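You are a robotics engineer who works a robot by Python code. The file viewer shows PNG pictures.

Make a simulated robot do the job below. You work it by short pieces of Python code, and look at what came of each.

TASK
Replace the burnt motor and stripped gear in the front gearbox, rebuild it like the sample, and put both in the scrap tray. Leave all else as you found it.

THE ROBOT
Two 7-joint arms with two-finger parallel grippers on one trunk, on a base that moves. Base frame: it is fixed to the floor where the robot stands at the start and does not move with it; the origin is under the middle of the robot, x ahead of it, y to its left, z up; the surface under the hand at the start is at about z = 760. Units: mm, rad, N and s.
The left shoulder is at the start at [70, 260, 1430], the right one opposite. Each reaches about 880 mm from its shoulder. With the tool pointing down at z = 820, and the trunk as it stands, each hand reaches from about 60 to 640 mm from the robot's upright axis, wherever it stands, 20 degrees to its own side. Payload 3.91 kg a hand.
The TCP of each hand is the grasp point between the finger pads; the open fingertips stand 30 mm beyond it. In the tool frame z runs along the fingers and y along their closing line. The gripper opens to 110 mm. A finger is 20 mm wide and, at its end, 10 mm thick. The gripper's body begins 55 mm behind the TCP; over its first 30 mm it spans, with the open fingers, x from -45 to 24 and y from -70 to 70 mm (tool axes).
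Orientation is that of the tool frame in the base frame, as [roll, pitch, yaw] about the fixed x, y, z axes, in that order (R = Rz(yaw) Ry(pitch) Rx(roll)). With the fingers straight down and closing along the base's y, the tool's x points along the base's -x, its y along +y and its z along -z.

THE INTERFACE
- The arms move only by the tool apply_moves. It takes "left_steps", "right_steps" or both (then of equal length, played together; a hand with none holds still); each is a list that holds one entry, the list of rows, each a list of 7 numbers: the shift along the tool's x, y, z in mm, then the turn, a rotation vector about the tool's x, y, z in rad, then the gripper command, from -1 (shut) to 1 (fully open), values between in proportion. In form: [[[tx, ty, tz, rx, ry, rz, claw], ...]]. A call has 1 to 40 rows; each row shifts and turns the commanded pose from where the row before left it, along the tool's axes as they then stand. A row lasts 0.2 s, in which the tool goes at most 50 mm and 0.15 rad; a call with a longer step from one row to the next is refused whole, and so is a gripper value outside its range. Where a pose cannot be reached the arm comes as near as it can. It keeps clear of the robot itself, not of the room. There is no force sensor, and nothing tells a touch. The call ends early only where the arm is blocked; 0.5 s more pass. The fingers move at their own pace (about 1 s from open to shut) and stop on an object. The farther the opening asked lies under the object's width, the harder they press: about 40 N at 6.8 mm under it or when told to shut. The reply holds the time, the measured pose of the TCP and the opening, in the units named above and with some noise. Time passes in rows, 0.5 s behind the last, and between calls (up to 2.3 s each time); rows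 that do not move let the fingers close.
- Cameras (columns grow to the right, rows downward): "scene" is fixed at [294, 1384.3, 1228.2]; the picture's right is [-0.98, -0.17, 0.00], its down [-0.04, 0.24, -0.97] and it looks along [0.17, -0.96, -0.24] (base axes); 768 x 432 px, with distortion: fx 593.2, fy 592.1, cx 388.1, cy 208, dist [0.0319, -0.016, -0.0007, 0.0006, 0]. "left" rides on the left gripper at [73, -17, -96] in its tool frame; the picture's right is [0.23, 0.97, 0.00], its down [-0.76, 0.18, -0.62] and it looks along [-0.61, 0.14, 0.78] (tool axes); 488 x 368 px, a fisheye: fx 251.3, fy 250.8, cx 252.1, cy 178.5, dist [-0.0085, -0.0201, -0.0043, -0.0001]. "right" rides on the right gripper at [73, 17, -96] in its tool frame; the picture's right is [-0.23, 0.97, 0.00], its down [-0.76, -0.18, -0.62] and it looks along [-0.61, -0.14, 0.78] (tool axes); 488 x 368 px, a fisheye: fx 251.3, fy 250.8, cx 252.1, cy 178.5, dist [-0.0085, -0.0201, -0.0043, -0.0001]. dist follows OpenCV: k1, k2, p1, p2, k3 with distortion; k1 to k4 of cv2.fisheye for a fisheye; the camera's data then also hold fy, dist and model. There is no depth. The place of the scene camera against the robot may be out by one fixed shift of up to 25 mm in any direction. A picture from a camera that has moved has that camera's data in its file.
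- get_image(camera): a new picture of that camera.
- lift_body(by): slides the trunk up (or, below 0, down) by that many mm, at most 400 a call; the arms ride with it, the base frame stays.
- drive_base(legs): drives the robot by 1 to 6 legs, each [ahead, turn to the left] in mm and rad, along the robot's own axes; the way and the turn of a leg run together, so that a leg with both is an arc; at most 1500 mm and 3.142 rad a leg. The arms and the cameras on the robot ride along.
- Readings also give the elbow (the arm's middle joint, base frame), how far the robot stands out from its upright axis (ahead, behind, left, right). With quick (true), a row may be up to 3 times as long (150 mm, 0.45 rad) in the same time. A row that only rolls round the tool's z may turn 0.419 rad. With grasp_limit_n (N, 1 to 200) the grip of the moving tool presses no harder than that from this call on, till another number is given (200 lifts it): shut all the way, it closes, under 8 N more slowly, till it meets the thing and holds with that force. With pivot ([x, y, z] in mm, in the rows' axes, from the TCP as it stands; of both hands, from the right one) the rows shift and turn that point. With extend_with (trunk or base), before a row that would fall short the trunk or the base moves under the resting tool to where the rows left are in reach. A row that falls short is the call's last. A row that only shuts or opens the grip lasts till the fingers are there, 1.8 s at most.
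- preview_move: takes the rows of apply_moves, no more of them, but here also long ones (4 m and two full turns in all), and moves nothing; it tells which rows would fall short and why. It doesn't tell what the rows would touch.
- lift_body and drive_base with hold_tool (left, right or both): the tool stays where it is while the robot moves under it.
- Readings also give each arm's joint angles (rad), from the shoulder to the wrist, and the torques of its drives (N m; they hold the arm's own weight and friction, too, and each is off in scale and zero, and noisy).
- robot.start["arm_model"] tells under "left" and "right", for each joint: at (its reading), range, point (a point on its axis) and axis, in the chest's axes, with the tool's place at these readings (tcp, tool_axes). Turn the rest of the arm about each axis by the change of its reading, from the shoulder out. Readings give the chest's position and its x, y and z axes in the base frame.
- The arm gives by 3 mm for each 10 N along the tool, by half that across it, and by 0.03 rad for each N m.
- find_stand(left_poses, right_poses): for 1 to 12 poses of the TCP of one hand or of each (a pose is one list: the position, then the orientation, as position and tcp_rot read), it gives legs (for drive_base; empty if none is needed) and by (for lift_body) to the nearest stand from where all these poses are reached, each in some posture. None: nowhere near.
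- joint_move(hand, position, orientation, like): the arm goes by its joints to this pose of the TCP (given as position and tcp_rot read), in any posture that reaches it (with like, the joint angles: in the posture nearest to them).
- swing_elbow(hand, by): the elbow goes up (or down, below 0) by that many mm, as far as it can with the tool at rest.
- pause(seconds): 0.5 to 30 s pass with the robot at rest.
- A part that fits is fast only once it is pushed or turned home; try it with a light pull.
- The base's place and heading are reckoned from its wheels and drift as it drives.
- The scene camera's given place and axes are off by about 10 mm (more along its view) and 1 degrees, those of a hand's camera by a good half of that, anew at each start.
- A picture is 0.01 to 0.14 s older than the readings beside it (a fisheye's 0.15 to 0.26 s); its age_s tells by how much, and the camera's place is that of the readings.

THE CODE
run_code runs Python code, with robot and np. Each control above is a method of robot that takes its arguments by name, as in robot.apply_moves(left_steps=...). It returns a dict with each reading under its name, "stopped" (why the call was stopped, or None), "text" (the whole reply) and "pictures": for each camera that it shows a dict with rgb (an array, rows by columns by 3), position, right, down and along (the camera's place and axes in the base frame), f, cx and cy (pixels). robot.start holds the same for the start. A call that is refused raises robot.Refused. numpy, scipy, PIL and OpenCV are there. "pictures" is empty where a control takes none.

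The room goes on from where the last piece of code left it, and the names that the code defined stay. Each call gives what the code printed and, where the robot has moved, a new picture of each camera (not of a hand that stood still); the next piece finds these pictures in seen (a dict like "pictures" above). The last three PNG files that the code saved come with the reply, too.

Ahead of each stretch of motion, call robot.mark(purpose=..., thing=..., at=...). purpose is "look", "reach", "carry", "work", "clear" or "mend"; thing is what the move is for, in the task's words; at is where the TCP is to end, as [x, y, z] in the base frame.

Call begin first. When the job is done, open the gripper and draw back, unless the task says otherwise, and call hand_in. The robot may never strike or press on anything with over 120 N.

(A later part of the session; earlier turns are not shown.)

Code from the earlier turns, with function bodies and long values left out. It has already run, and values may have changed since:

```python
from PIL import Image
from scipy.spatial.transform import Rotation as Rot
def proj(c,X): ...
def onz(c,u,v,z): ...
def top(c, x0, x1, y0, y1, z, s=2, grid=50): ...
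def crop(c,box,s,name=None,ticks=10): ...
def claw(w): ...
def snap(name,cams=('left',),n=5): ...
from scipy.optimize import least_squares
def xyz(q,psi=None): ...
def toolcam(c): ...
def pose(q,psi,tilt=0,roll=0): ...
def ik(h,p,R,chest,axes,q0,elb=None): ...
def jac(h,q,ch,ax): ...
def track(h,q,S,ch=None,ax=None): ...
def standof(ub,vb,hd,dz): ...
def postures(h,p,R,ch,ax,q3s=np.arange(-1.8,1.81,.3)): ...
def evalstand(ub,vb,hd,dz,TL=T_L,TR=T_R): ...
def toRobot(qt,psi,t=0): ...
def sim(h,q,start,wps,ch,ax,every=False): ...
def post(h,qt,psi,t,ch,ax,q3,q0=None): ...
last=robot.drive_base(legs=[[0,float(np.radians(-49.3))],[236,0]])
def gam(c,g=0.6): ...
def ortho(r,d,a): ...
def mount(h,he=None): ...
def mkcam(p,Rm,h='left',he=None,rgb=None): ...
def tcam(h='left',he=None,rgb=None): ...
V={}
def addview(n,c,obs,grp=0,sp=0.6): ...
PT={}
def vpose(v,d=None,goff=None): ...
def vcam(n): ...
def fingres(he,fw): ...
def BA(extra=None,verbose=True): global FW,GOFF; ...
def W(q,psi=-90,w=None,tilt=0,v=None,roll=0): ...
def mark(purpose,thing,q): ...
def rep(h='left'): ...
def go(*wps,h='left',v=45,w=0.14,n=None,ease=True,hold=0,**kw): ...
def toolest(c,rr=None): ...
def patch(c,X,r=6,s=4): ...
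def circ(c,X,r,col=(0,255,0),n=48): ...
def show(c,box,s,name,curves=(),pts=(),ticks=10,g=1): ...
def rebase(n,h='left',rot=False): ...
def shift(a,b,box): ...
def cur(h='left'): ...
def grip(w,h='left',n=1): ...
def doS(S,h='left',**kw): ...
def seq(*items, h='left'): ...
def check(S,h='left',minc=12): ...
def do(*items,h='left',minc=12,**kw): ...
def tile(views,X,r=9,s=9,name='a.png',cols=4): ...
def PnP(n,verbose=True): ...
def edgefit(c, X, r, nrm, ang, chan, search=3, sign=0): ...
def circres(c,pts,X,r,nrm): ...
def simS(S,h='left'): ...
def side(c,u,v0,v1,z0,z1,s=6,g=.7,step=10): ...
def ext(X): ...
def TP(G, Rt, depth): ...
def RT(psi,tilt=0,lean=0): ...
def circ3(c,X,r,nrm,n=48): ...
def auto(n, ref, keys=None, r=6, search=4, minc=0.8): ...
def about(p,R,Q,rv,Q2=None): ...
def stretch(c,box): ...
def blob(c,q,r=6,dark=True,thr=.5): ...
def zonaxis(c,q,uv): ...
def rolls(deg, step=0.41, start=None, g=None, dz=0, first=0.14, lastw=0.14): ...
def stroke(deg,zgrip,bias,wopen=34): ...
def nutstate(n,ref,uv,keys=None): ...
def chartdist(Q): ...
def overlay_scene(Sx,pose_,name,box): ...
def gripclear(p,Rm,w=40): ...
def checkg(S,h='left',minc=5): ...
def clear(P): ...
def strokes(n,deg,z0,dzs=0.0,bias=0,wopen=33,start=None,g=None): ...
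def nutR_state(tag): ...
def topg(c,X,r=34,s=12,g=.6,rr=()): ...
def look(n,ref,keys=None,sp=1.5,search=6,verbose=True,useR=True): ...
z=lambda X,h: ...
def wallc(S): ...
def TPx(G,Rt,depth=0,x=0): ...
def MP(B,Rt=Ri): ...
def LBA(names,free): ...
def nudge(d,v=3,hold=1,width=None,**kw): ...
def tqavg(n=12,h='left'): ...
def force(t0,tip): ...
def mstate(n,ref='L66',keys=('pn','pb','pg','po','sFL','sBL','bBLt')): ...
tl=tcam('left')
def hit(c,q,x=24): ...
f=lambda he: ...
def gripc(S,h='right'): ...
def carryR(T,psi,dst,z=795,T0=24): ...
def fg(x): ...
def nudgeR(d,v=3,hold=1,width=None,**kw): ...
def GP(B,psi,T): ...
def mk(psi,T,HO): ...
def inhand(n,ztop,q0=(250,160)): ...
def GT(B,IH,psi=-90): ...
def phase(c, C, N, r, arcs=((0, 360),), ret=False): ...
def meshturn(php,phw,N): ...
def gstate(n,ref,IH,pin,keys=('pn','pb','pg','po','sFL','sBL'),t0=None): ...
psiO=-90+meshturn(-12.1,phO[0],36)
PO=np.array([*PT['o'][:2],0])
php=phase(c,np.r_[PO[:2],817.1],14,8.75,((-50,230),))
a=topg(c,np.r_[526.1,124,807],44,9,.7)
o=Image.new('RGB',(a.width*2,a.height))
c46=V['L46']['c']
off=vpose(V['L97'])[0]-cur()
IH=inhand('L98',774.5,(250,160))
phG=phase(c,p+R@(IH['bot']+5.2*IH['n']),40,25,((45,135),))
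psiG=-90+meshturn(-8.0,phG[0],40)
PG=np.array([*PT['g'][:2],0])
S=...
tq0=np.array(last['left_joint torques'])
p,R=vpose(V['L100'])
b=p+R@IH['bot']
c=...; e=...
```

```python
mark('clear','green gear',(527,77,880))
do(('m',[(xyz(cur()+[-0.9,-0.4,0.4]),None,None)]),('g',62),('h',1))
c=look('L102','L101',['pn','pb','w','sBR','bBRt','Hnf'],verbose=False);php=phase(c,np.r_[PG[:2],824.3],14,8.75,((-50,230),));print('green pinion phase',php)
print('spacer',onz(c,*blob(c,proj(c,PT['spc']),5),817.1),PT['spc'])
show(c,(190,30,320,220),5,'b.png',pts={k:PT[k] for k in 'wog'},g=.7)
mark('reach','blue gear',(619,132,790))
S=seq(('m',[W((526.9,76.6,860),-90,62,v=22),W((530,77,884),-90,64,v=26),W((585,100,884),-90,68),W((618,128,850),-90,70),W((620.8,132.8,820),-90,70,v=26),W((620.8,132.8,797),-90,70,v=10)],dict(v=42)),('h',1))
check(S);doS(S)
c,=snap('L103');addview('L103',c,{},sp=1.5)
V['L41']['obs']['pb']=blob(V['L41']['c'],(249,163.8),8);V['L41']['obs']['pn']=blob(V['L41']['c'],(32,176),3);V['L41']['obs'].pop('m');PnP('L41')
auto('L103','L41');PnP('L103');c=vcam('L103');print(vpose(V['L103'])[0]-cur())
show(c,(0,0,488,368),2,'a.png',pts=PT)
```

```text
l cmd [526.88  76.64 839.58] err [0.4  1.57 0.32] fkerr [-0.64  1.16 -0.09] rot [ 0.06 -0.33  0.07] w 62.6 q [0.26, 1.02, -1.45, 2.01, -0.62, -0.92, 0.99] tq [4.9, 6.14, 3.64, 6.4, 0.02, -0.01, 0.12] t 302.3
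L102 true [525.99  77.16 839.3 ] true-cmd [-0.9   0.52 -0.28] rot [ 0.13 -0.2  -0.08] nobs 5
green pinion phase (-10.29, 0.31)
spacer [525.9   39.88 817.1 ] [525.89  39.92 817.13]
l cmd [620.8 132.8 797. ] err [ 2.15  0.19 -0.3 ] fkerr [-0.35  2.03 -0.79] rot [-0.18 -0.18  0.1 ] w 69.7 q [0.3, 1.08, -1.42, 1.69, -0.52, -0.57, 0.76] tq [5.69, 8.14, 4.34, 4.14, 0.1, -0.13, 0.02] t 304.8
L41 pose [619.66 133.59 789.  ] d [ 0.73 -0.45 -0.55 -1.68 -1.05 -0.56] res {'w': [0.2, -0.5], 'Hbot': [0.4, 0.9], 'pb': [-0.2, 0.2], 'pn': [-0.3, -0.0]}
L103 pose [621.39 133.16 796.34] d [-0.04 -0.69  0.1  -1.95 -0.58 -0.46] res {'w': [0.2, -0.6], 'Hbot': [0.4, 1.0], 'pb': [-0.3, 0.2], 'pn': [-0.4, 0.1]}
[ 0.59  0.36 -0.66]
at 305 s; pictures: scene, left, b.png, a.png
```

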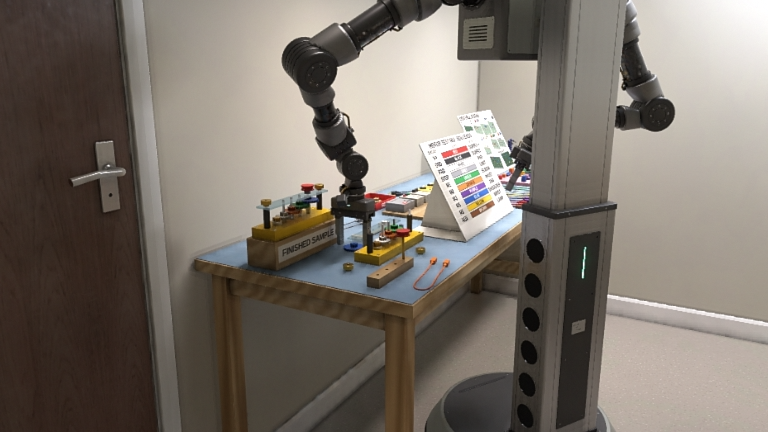

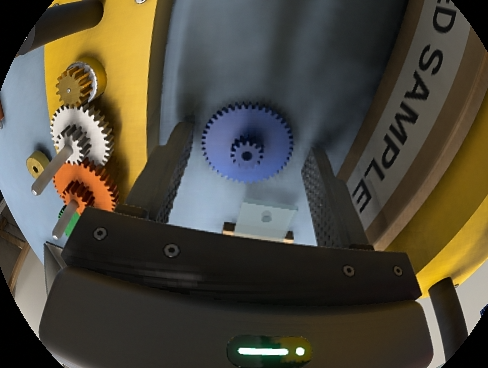

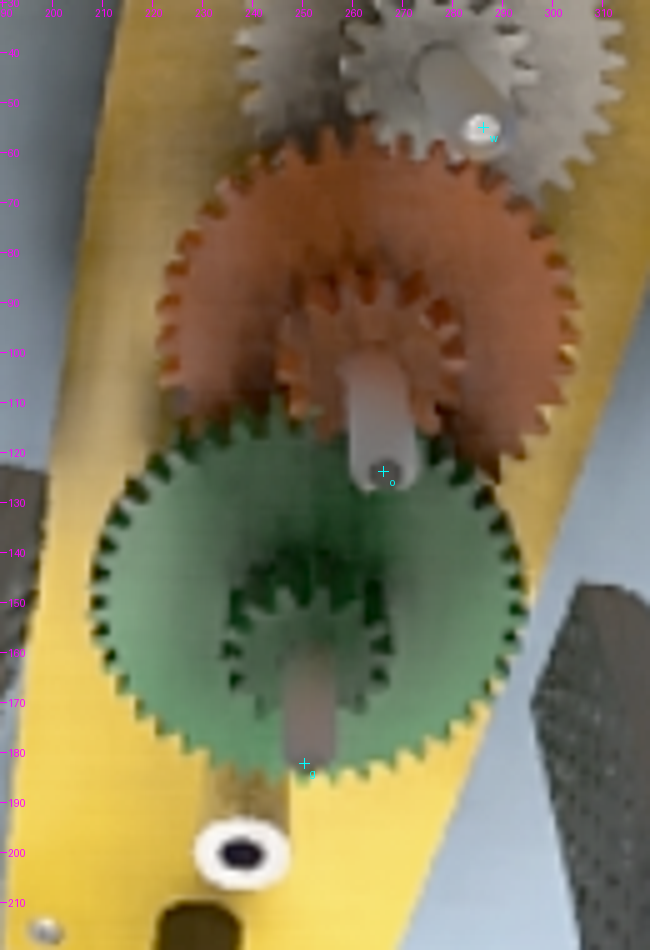

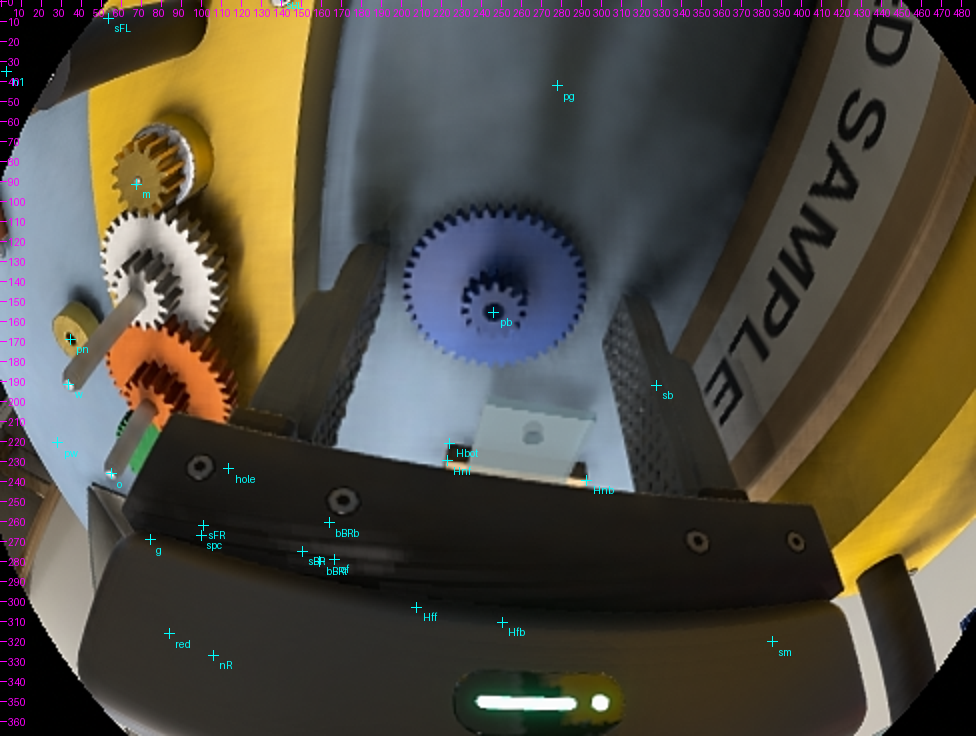

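```python
do(('m',[W(np.r_[PT['pb'][:2],790.4]+[0.3,0.2,0],-90,66)],dict(v=4)),('g',0),('h',1))
c=look('L104','L103',['w','pn','Hbot'],verbose=False)
IH=inhand('L104',774.5,(250,160));p,R=vpose(V['L104'])
phB=phase(c,p+R@(IH['bot']+5.2*IH['n']),44,27.5,((45,135),));print(phB)
psiB=-90+meshturn(-10.0,phB[0],44);print(psiB)
PB=np.array([526.15,40.1,0])
mark('carry','blue gear',(526.2,40.1,847))
S=seq(('m',[W(cur()+[0,0,16],-90,v=14),W((616,126,850),-90),W((585,80,884),(psiB-90)/2),(*GT(PB+[1.0,0,853],IH,psiB),None,32),(*GT(PB+[1.0,0,840],IH,psiB),None,12),(*GT(PB+[1.0,0.3,828],IH,psiB),None,5)],dict(v=42)),('h',1))
check(S);doS(S)
c=gstate('L105','L37',IH,PB,keys=('pn','o','g','Hbot','Hnf','Hnb','sFR','bBRt'))
```

```text
l cmd [619.63 132.51 790.4 ] err [-0.1 -0.3  1.2] fkerr [-1.52  1.66  0.21] rot [-0.24 -0.08  0.16] w 52.2 q [0.3, 1.07, -1.42, 1.67, -0.51, -0.56, 0.76] tq [5.97, 7.75, 4.23, 3.96, 0.06, -0.1, 0.11] t 306.7
L104 true [619.5  133.09 790.3 ] true-cmd [-0.12  0.58 -0.1 ] rot [-0.28 -0.03 -0.03] nobs 3
hole px [249.79 161.42] top in tool [-0.1  -0.08 15.8 ]
(0.9, 0.61)
-87.7181818181818
l cmd [527.24  40.43 858.6 ] err [-1.34 -0.66 -2.2 ] fkerr [-2.46  0.97 -1.53] rot [-0.07 -0.25 -0.  ] w 52.2 q [0.35, 0.94, -1.44, 2.06, -0.89, -0.97, 1.28] tq [5.5, 4.88, 4.51, 6.89, 0.18, -0.12, 0.01] t 309.2
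L105 true [525.79  39.36 857.66] true-cmd [-1.45 -1.07 -0.94] rot [ 0.06 -0.28 -0.1 ] nobs 7
gear bottom [525.85  39.37 827.06] off pin [-0.3  -0.73] hole px [0.04 0.06]
at 309 s; pictures: scene, left, a.png
```

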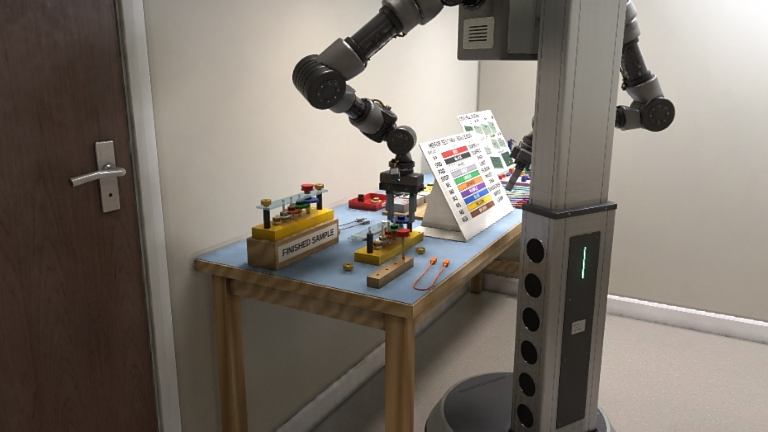

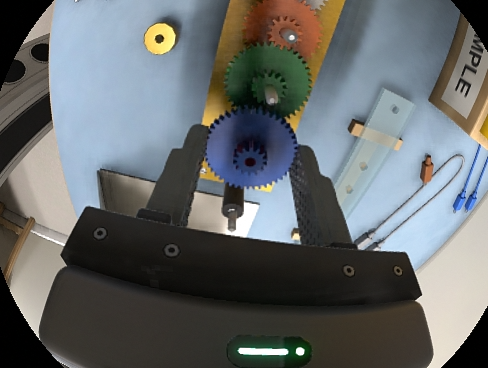

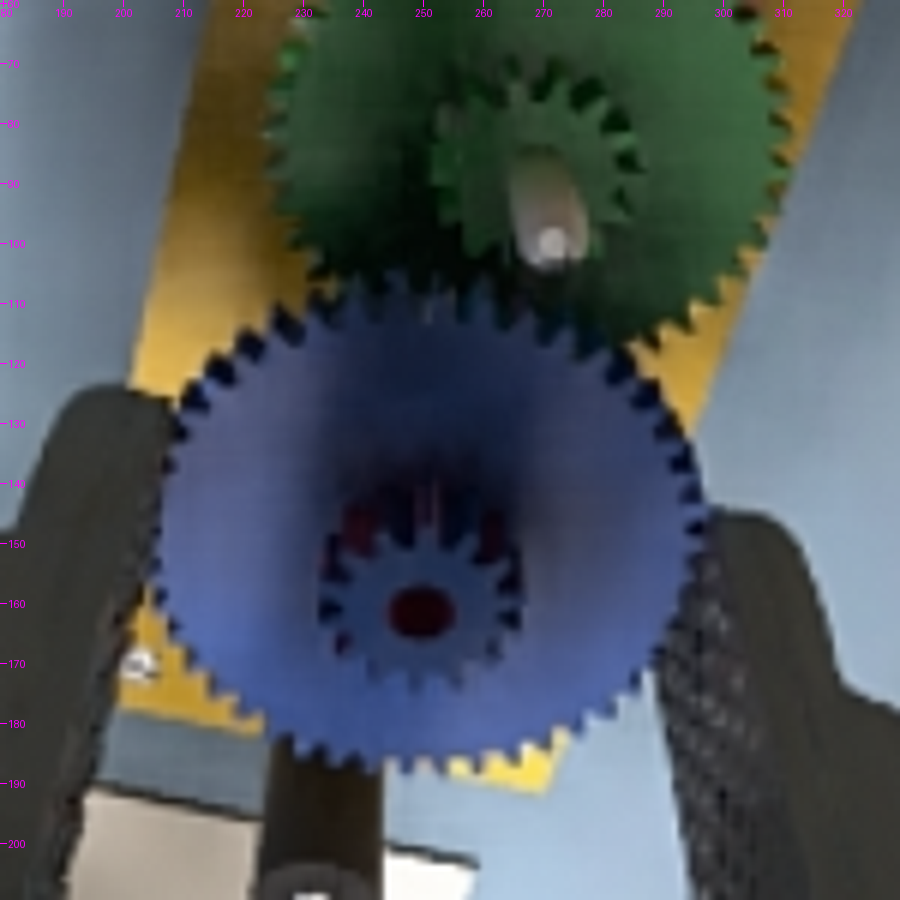

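```python
tq0=np.array(last['left_joint torques'])
do(('m',[(xyz(cur()+[0.3,0.6,-3]),None,None,2),(xyz(cur()+[0.3,0.6,-8.2]),None,None,2)]),('h',1))
c=gstate('L106','L105',IH,PB,keys=None,t0=tq0)
```

```text
l cmd [527.54  41.03 850.4 ] err [ 1.02 -0.72 -0.7 ] fkerr [-1.7   1.47 -1.18] rot [-0.01 -0.32 -0.01] w 52.2 q [0.34, 0.94, -1.44, 2.04, -0.84, -0.96, 1.23] tq [5.53, 5.11, 4.46, 7.09, 0.23, -0.08, 0.01] t 310.7
L106 true [526.67  40.61 849.09] true-cmd [-0.87 -0.42 -1.31] rot [ 0.06 -0.28 -0.09] nobs 6
gear bottom [526.73  40.61 818.49] off pin [0.58 0.51] hole px [-0.03 -0.01]
force [ 0.08  0.16 -0.59] res [-0.05  0.31 -0.12  0.01  0.03  0.01 -0.  ]
at 311 s; pictures: scene, left, a.png
```

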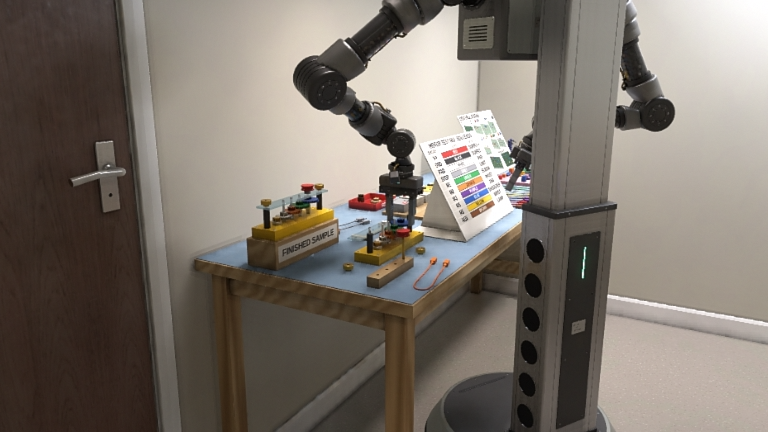

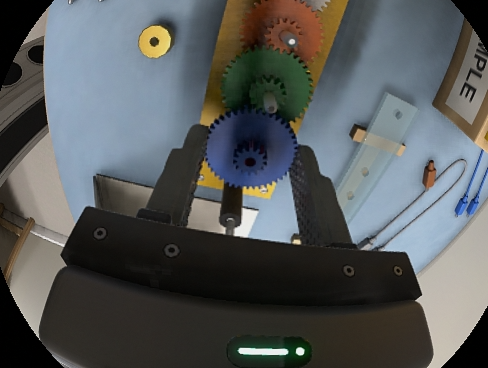

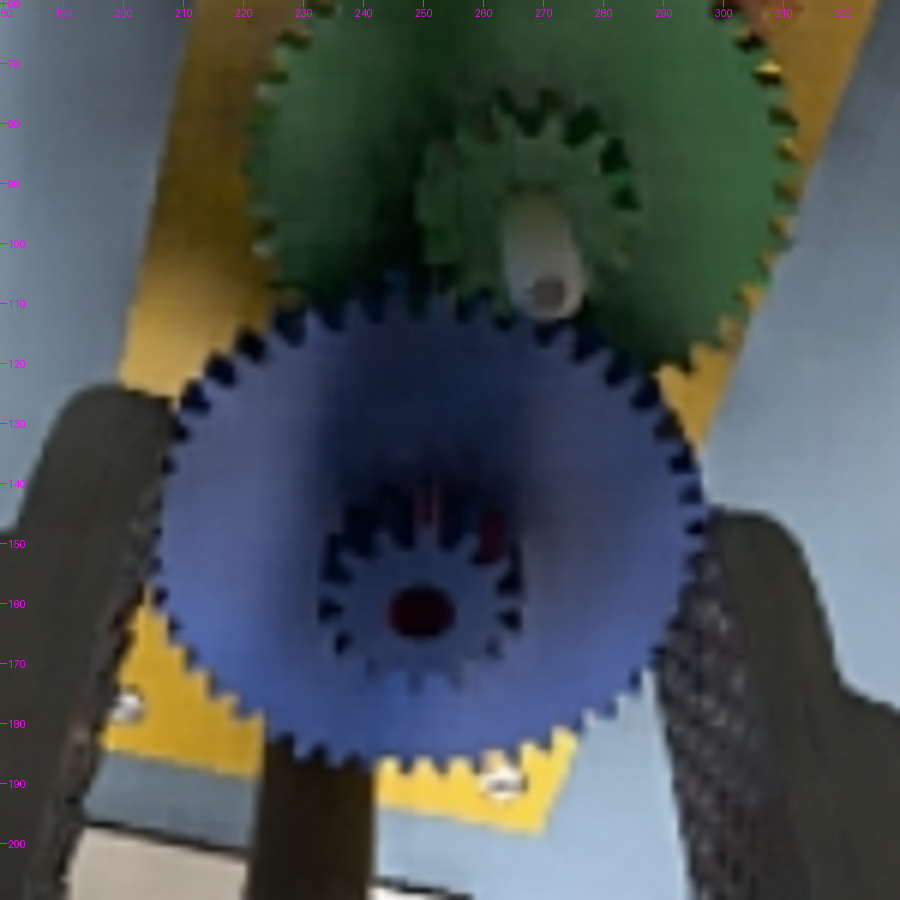

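```python
do(('m',[(xyz(cur()+[-0.5,-0.4,-0.3]),None,None,1)]),('m',[(xyz(cur()+[-0.5,-0.4,-1.3]),None,None,1)]),('h',1))
c=gstate('L107','L105',IH,PB,keys=None,t0=tq0)
```

```text
l cmd [527.04  40.63 849.1 ] err [ 0.51 -0.75 -0.1 ] fkerr [-1.69  1.68 -0.72] rot [-0.04 -0.38  0.07] w 52.2 q [0.33, 0.93, -1.44, 2.04, -0.83, -0.97, 1.23] tq [5.68, 5.41, 4.04, 7.43, 0.19, -0.07, 0.01] t 311.9
L107 true [525.62  40.52 848.14] true-cmd [-1.42 -0.11 -0.96] rot [ 0.05 -0.3  -0.07] nobs 7
gear bottom [525.69  40.52 817.54] off pin [-0.46  0.42] hole px [-0.04 -0.  ]
force [ 0.23 -0.1  -2.08] res [ 0.09  0.46 -0.53  0.05  0.05  0.01  0.  ]
at 312 s; pictures: scene, a.png
```

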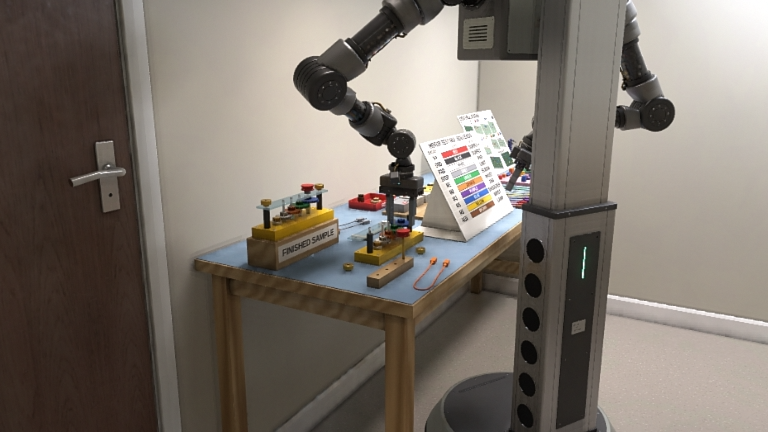

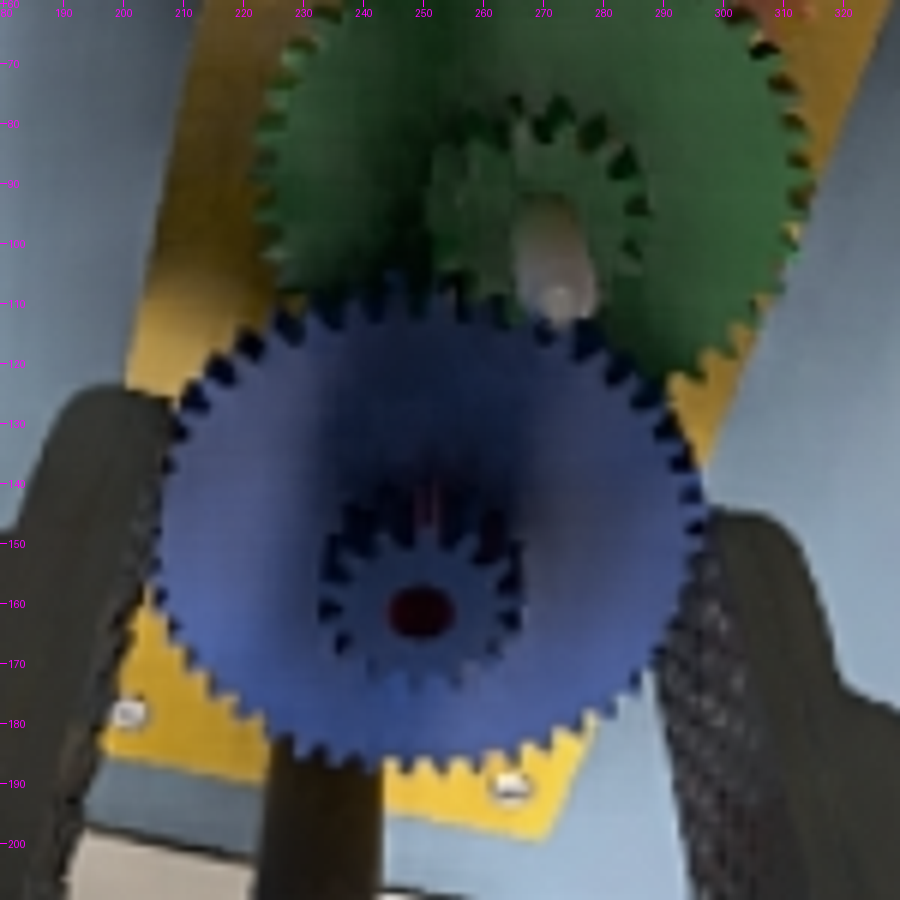

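```python
do(('m',[(xyz(cur()+[0.25,-0.1,-0.5]),None,None,1)]),('h',1),('g',70),('h',2))
c=look('L108','L105',verbose=False)
q=blob(c,IH['q'],8);print('hole',onz(c,*q,832.3),zonaxis(c,q,(525.9,40.3)))
a=topg(c,np.r_[526.1,45,822.5],44,9,.7,);b=topg(vcam('L37'),np.r_[526.1,45,822.5],44,9,.7);o=Image.new('RGB',(a.width*2,a.height));o.paste(b,(0,0));o.paste(a,(a.width,0));o.save('b.png')
```

```text
l cmd [527.29  40.53 848.6 ] err [ 0.86 -0.88  0.3 ] fkerr [-1.98  0.97 -0.62] rot [-0.08 -0.3   0.03] w 70.0 q [0.33, 0.93, -1.44, 2.03, -0.83, -0.96, 1.23] tq [5.47, 5.91, 4.31, 7.21, 0.13, -0.05, 0.08] t 313.4
L108 true [526.2   40.11 847.93] true-cmd [-1.1  -0.42 -0.67] rot [-0.01 -0.27 -0.08] nobs 6
hole [525.93  40.41 832.3 ] (np.float64(832.1555928187547), array([0.06, 0.01]))
at 313 s; pictures: scene, left, b.png
```

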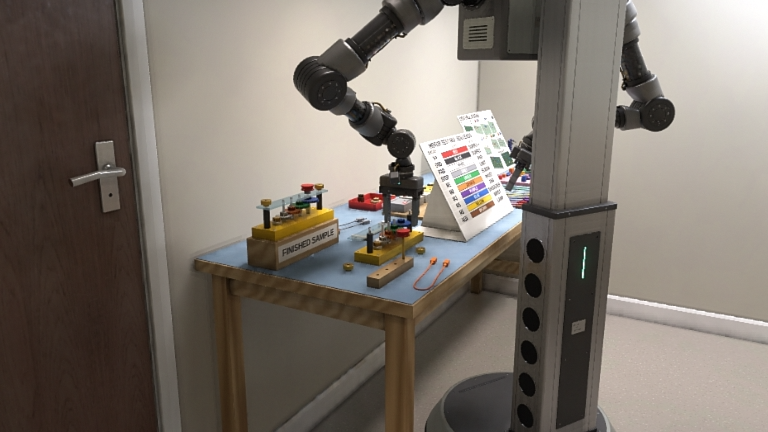

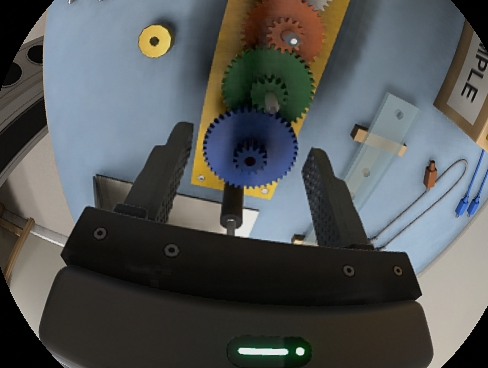

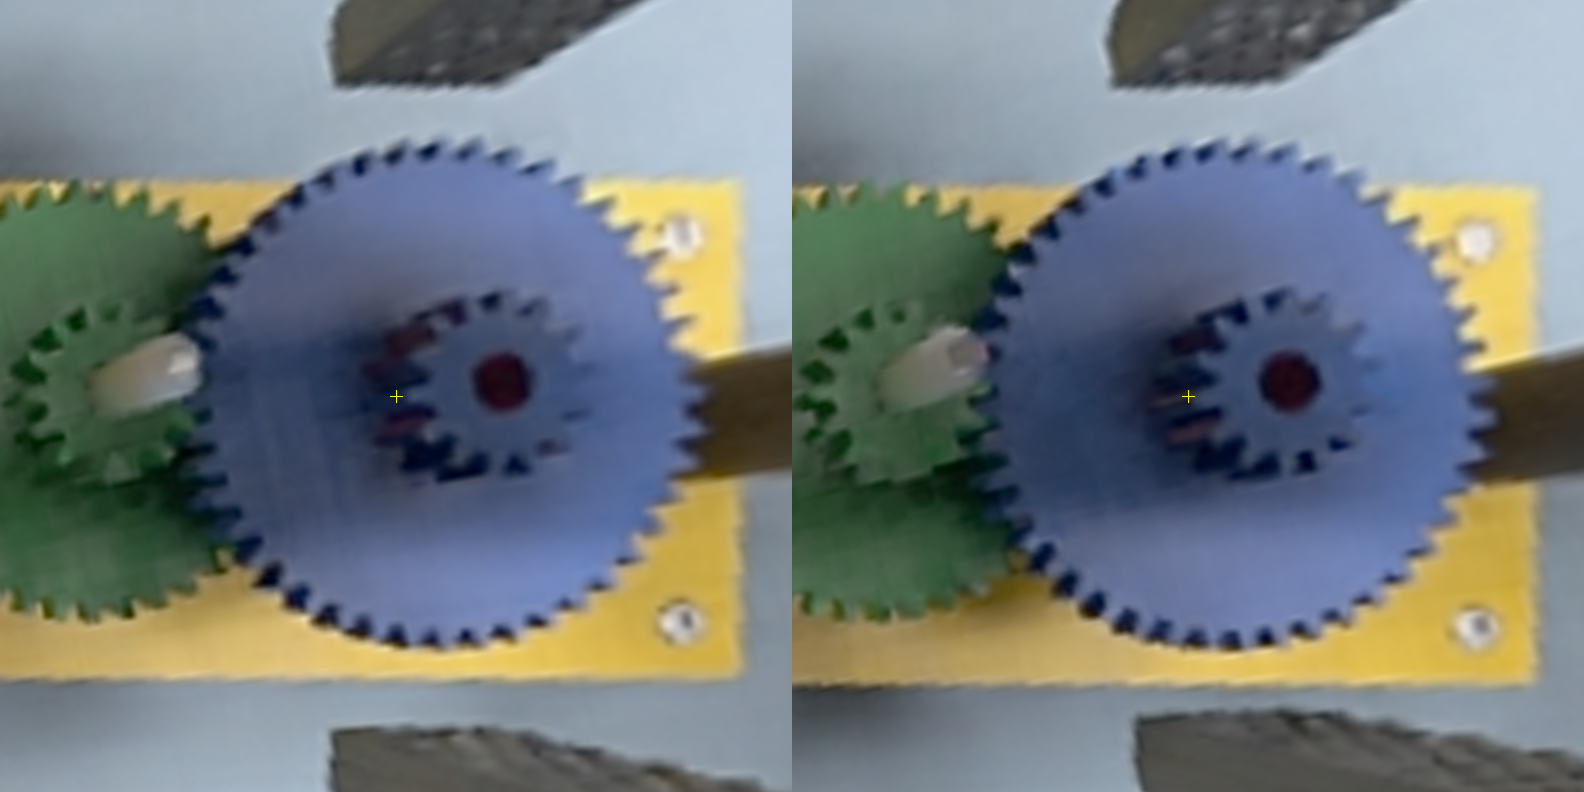

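```python
def holes(c,qs=((269,84),(255.3,136.5),(243,183))):
    out=[]
    for q in qs:
        x0,y0=int(round(q[0])),int(round(q[1]));out.append((x0,y0))
    return out
mark('clear','blue gear',(527,40.5,885))
S=seq(('m',[W((527.3,40.5,866),psiB,70,v=16),W((529,40,886),-89,68,v=24),W((585,18,886),-89.8,60),W((638,-20,845),-89.8,54),W((646.5,-26.6,820),-89.8,54,v=24),W((646.5,-26.6,799),-89.8,54,v=10)],dict(v=42)),('h',1))
check(S);print(gripc(S,'left').min())
doS(S[:3]);mark('reach','cover plate of the front gearbox',(646,-27,794));doS(S[3:]) if False else None
```

```text
54.0
l cmd [545.26  33.61 886.  ] err [1.91 0.04 1.9 ] fkerr [-0.94  2.32  0.89] rot [-0.14 -0.33 -0.03] w 65.1 q [0.44, 0.95, -1.41, 2.14, -1.09, -0.93, 1.44] tq [7.01, 5.38, 5.15, 6.98, 0.16, -0.01, 0.05] t 314.9
at 315 s; pictures: scene, left
```

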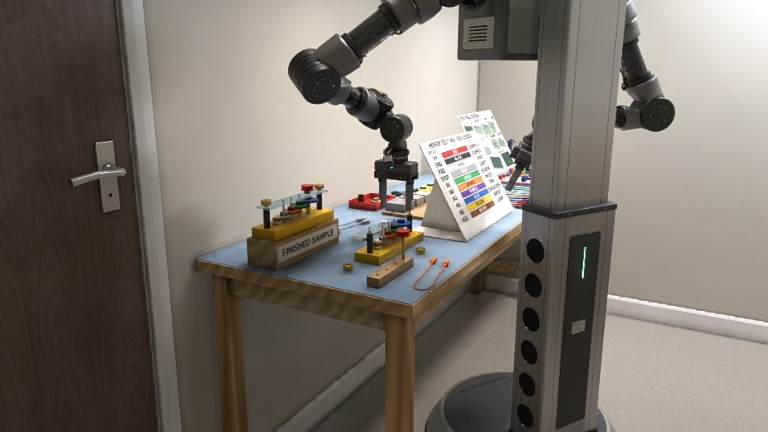

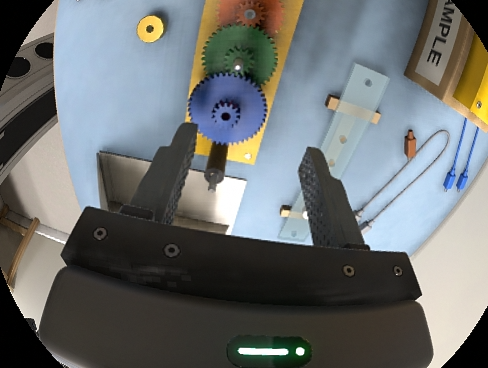

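```python
Srest=S[3:]
c=look('L109','L39',['pn','Hbot','Hnf','Hnb','sb'],verbose=False);auto('L109','L36',['sBR','bBRt','g','o']);PnP('L109');c=vcam('L109')
im=top(dict(c,rgb=gam(c,1.6)),615,680,-160,105,773.5,6,10);im.save('a.png')
im=top(dict(vcam('L35'),rgb=gam(V['L35']['c'],1.6)),615,680,-160,105,773.5,6,10);im.save('b.png')
```

```text
L109 true [544.82  34.21 887.15] true-cmd [-0.45  0.59  1.15] rot [-0.07 -0.27 -0.11] nobs 5
L109 pose [544.84  34.24 886.87] d [-0.81 -0.62 -0.12  0.05 -0.05 -0.31] res {'Hbot': [0.5, 0.8], 'Hnf': [-0.4, -0.5], 'Hnb': [0.2, 0.5], 'sb': [-0.2, -0.1], 'pn': [-0.2, 0.0], 'sBR': [0.4, -0.3], 'bBRt': [-0.3, -0.2]}
at 315 s; pictures: a.png, b.png
```

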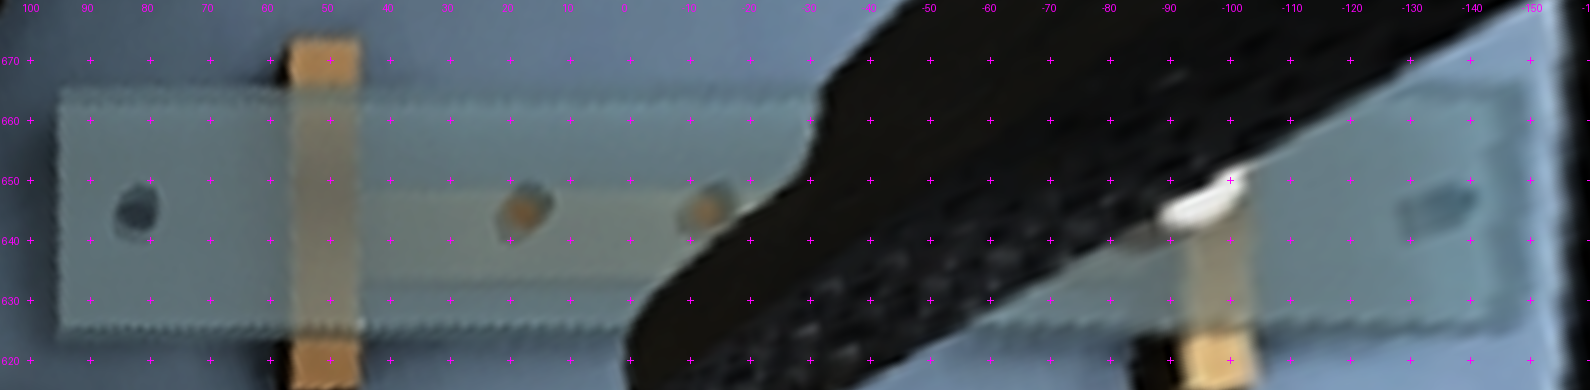

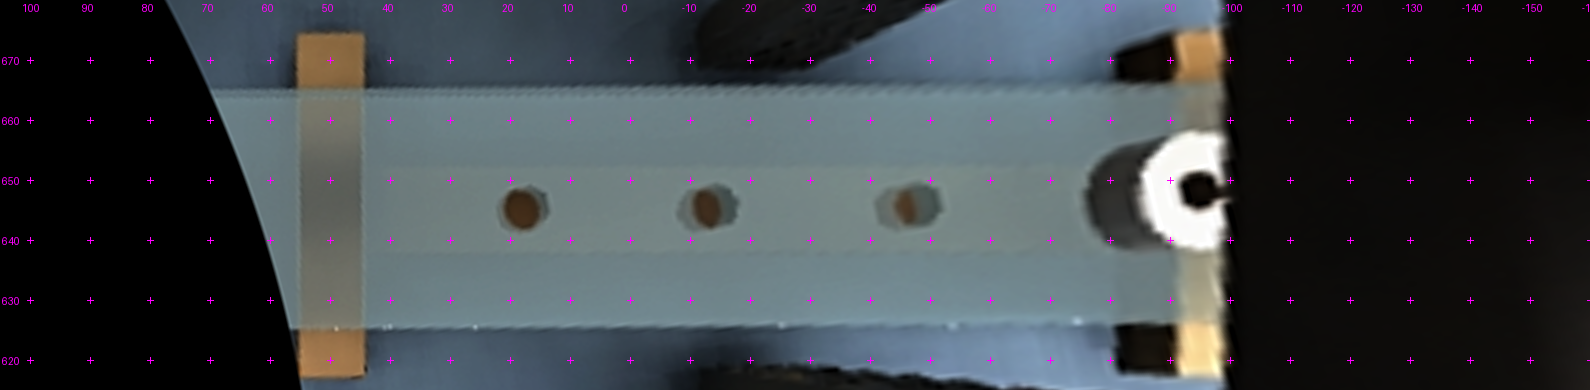

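```python
S=seq(('m',[W((585,18,886),-89.8,60),W((638,-20,845),-89.8,54),W((646.5,-26.8,820),-89.8,54,v=24),W((646.5,-26.8,795),-89.8,52,v=9)],dict(v=42)),('h',1));check(S);doS(S)
c=look('L110','L35',verbose=True)
print('L35',vpose(V['L35'])[0],[shift(V['L35']['c'],c,b) for b in [(259,73,283,97),(245,126,269,148),(222,214,248,235)]])
show(c,(0,0,488,368),2,'a.png')
```

```text
l cmd [646.5 -26.8 795. ] err [-0.07 -1.92  0.1 ] fkerr [-1.25 -0.01  0.52] rot [-0.02  0.05  0.13] w 51.5 q [0.52, 0.75, -1.38, 1.57, -0.9, -0.69, 1.04] tq [11.71, 3.92, 6.5, 5.79, 0.19, -0.16, 0.07] t 316.8
L110 pose [646.05 -27.19 796.56] d [ 0.26  0.5   0.9  -0.42  0.23  1.  ] res {'sBR': [0.2, -0.1], 'bBRt': [0.1, -0.2], 'bBRb': [-0.0, 0.5], 'cf': [-0.6, 1.2], 'Hnb': [-0.0, -0.8]}
L110 true [646.05 -27.19 796.56] true-cmd [-0.45 -0.39  1.56] rot [-0.01  0.13  0.16] nobs 5
L35 [644.84 -26.75 793.01] [(array([-2.46, -3.22], dtype=float32), 0.7928521691291217), (array([-1.95, -4.14], dtype=float32), 0.976164711219836), (array([-1.42, -4.44], dtype=float32), 0.9517086162337182)]
at 317 s; pictures: scene, left, a.png
```

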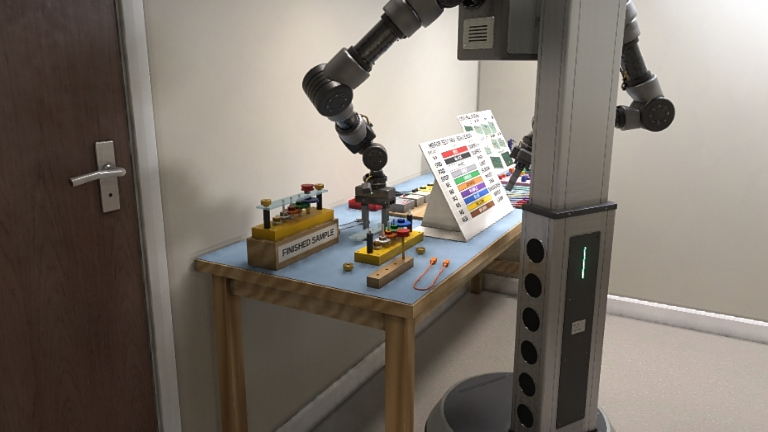

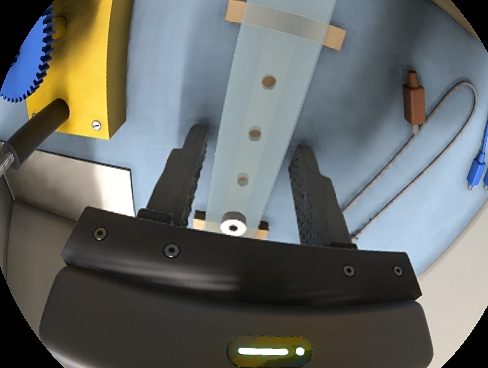

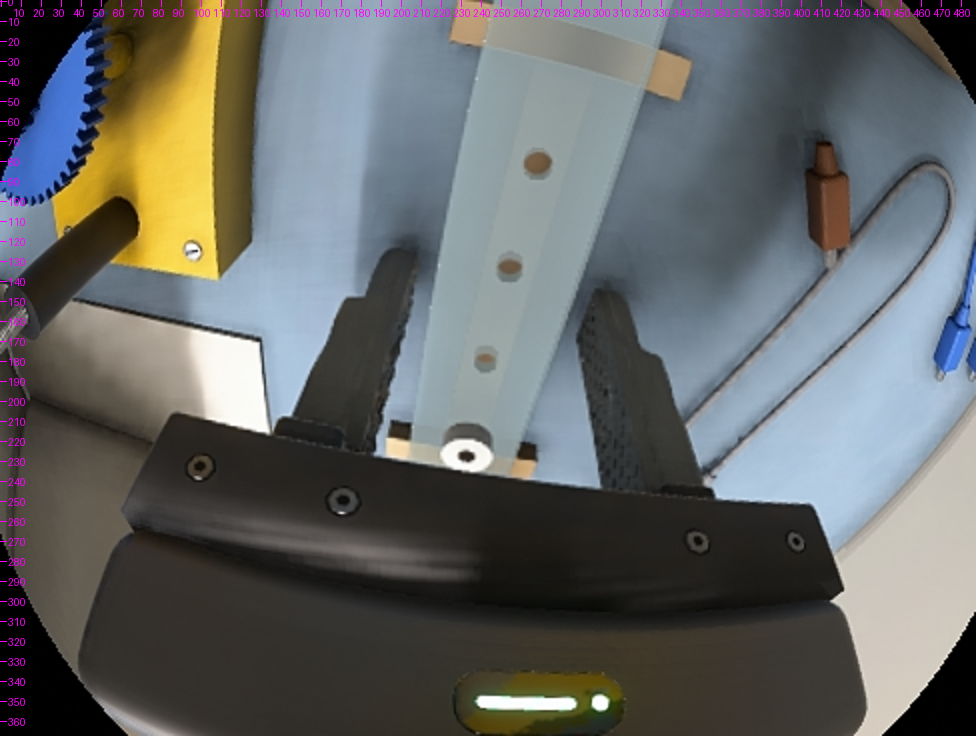

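```python
do(('m',[W(cur()+[-0.3,0.3,-2.4],-89.8,48)],dict(v=4)),('g',0),('h',1))
c=look('L111','L110',verbose=False)
BX=[(259,73,280,95),(246,127,266,147),(234,174,253,192),(221,213,247,235)]
def inplate(c,ref='L34'):
    out=[]
    for b in BX:
        try: s_,cc=shift(V[ref]['c'],c,b);out.append((np.round(s_,2).tolist(),round(cc,2)))
        except Exception: out.append(None)
    return out
print(inplate(c))
a=crop(V['L34']['c'],(205,65,305,245),5,None);b=crop(c,(205,65,305,245),5,None);o=Image.new('RGB',(1000,900));o.paste(a,(0,0));o.paste(b,(500,0));o.save('a.png')
```

```text
l cmd [646.2 -26.5 792.6] err [-0.1  -0.86  0.9 ] fkerr [-0.55  1.4   1.06] rot [-0.25 -0.09  0.16] w 39.4 q [0.52, 0.75, -1.38, 1.57, -0.88, -0.68, 1.03] tq [13.08, 4.13, 6.84, 5.33, 0.08, -0.06, 0.07] t 318.6
L111 true [645.49 -26.55 793.09] true-cmd [-0.71 -0.05  0.49] rot [-0.27 -0.02  0.1 ] nobs 5
[([0.46000000834465027, 0.5799999833106995], 0.85), ([0.1599999964237213, 1.3200000524520874], 0.86), ([0.07999999821186066, 1.440000057220459], 0.64), ([-0.029999999329447746, 1.5], 0.99)]
at 319 s; pictures: scene, left, a.png
```

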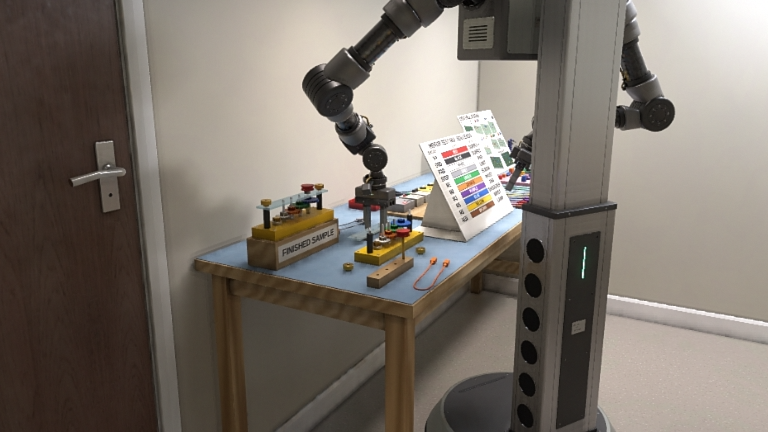

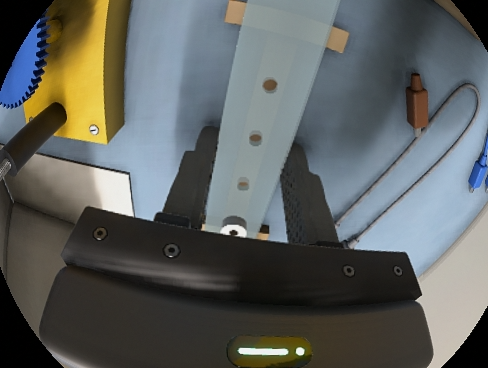

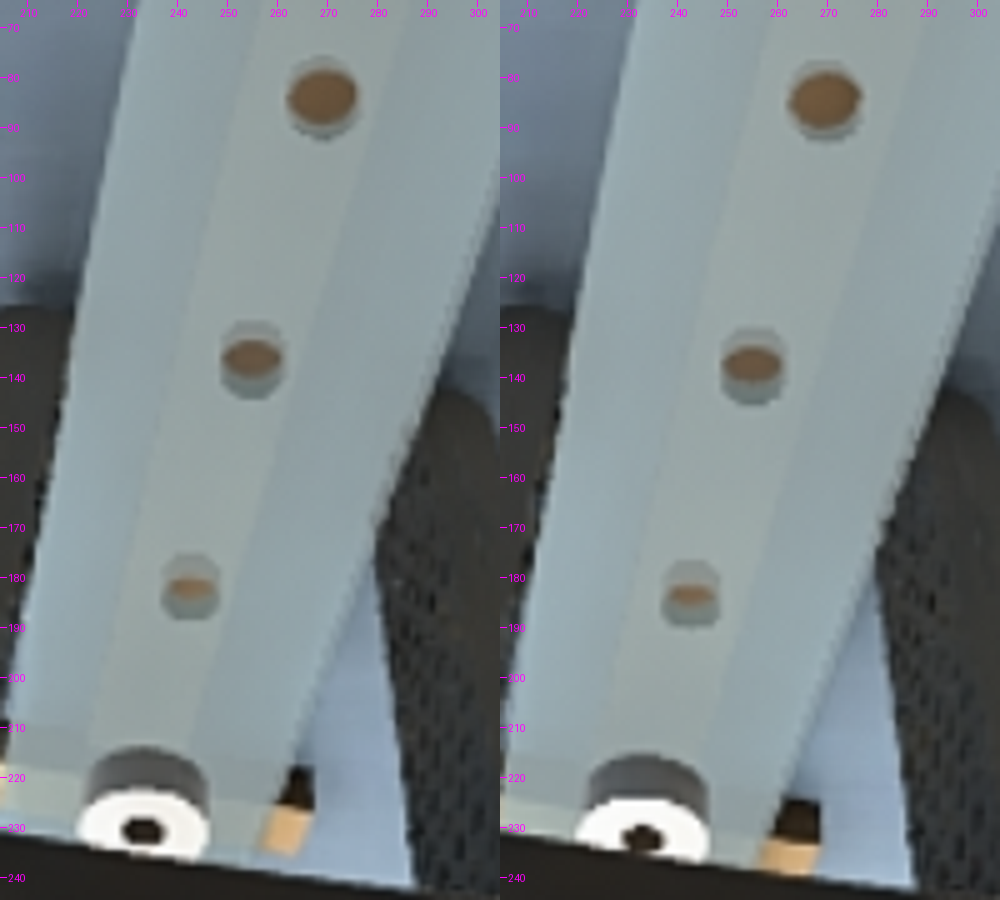

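```python
p31,R31=vpose(V['L31']);print(p31,np.degrees((Rot.from_matrix(R31)*RT(-90).inv()).as_rotvec()))
PLw=np.array([[*PT[k][:2],835.8] for k in 'wog']+[[526.4,40.6,843]]);PLt=(PLw-p31)@R31
print(proj(tl,PLt))
def platefit(c,ref='L34'):
    sh=inplate(c,ref)
    def f(x):
        X=PLt+[x[0],0,x[1]]+np.cross([0,x[2]*1e-3,0],PLt-[0,0,23]);d=proj(tl,X)-proj(tl,PLt)
        return np.r_[np.concatenate([(d[i]-s[0])/.15 for i,s in enumerate(sh) if s]),x[2]/3]
    s=least_squares(f,np.zeros(3),loss='soft_l1');print('plate in hand',s.x,np.round(s.fun,1));return s.x
xp=platefit(c)
STt=(np.array([[526.0,206.4,833.5],[526.4,-11.5,833.5],[526.2,97.5,833.5]])-p31)@R31
STt=STt+[xp[0],0,xp[1]]+np.cross([0,xp[2]*1e-3,0],STt-[0,0,23])
def pstate(n):
    p,R=vpose(V[n]);X=p+STt@R.T;print('left hole',X[0]-[526.0,206.4,0],'right hole',X[1]-[526.4,-11.5,0]);return X
tgt=np.array([526.2,97.5,833.5])-R31@STt[2];print(tgt)
mark('carry','cover plate of the front gearbox',tgt)
S=seq(('m',[W(cur()+[0,0,16],-89.8,v=8),W((640,-15,845),-89.8,v=20),W((592,70,890),-89.8),W(tgt+[14,-4,32],-89.8),W(tgt+[0.9,0,30],-89.8,v=12),W(tgt+[0.9,0.2,20.5],-89.8,v=4)],dict(v=26)),('h',1));check(S);doS(S)
c=look('L112','L33',['Hbot','Hnf','Hnb','sb','pn'],verbose=True);print(inplate(c,'L111'));pstate('L112')
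show(c,(0,0,488,368),2,'a.png',pts=PT)
s,=snap('S112',('scene',));crop(s,(350,190,430,260),11,'b.png',5)
```

```text
[526.05  97.5  858.47] [-0.15 -0.37  0.02]
[[269.43  83.79]
 [254.97 136.19]
 [243.34 181.29]
 [232.82 226.07]]
plate in hand [ 0.31 -1.87  2.89] [-0.4  0.  -0.1 -0.8 -0.5  0.1 -0.2  0.5  1. ]
[526.06  97.18 856.6 ]
l cmd [526.96  97.38 877.1 ] err [0.44 0.19 1.  ] fkerr [-0.99  1.47  0.38] rot [-0.24 -0.14  0.1 ] w 39.4 q [0.25, 1.12, -1.42, 2.14, -0.67, -0.92, 1.04] tq [3.35, 7.06, 3.57, 6.79, 0.14, 0.03, 0.03] t 322.1
L112 pose [525.99  97.18 877.86] d [-0.68 -0.86  0.42 -0.18  0.04 -0.18] res {'Hbot': [0.0, 0.2], 'Hnf': [0.1, -0.1], 'Hnb': [-0.2, 0.2], 'sb': [0.0, -0.2], 'pn': [-0.0, -0.0]}
L112 true [525.99  97.18 877.86] true-cmd [-0.97 -0.19  0.76] rot [-0.21 -0.06  0.03] nobs 5
[([-0.3100000023841858, -0.07999999821186066], 0.93), ([-0.3499999940395355, 0.07000000029802322], 0.9), ([-0.03999999910593033, -0.28999999165534973], 0.89), ([-0.28999999165534973, -0.18000000715255737], 0.97)]
left hole [ -0.6   -0.01 854.97] right hole [  0.2   -0.01 854.54]
at 322 s; pictures: scene, left, a.png, b.png
```

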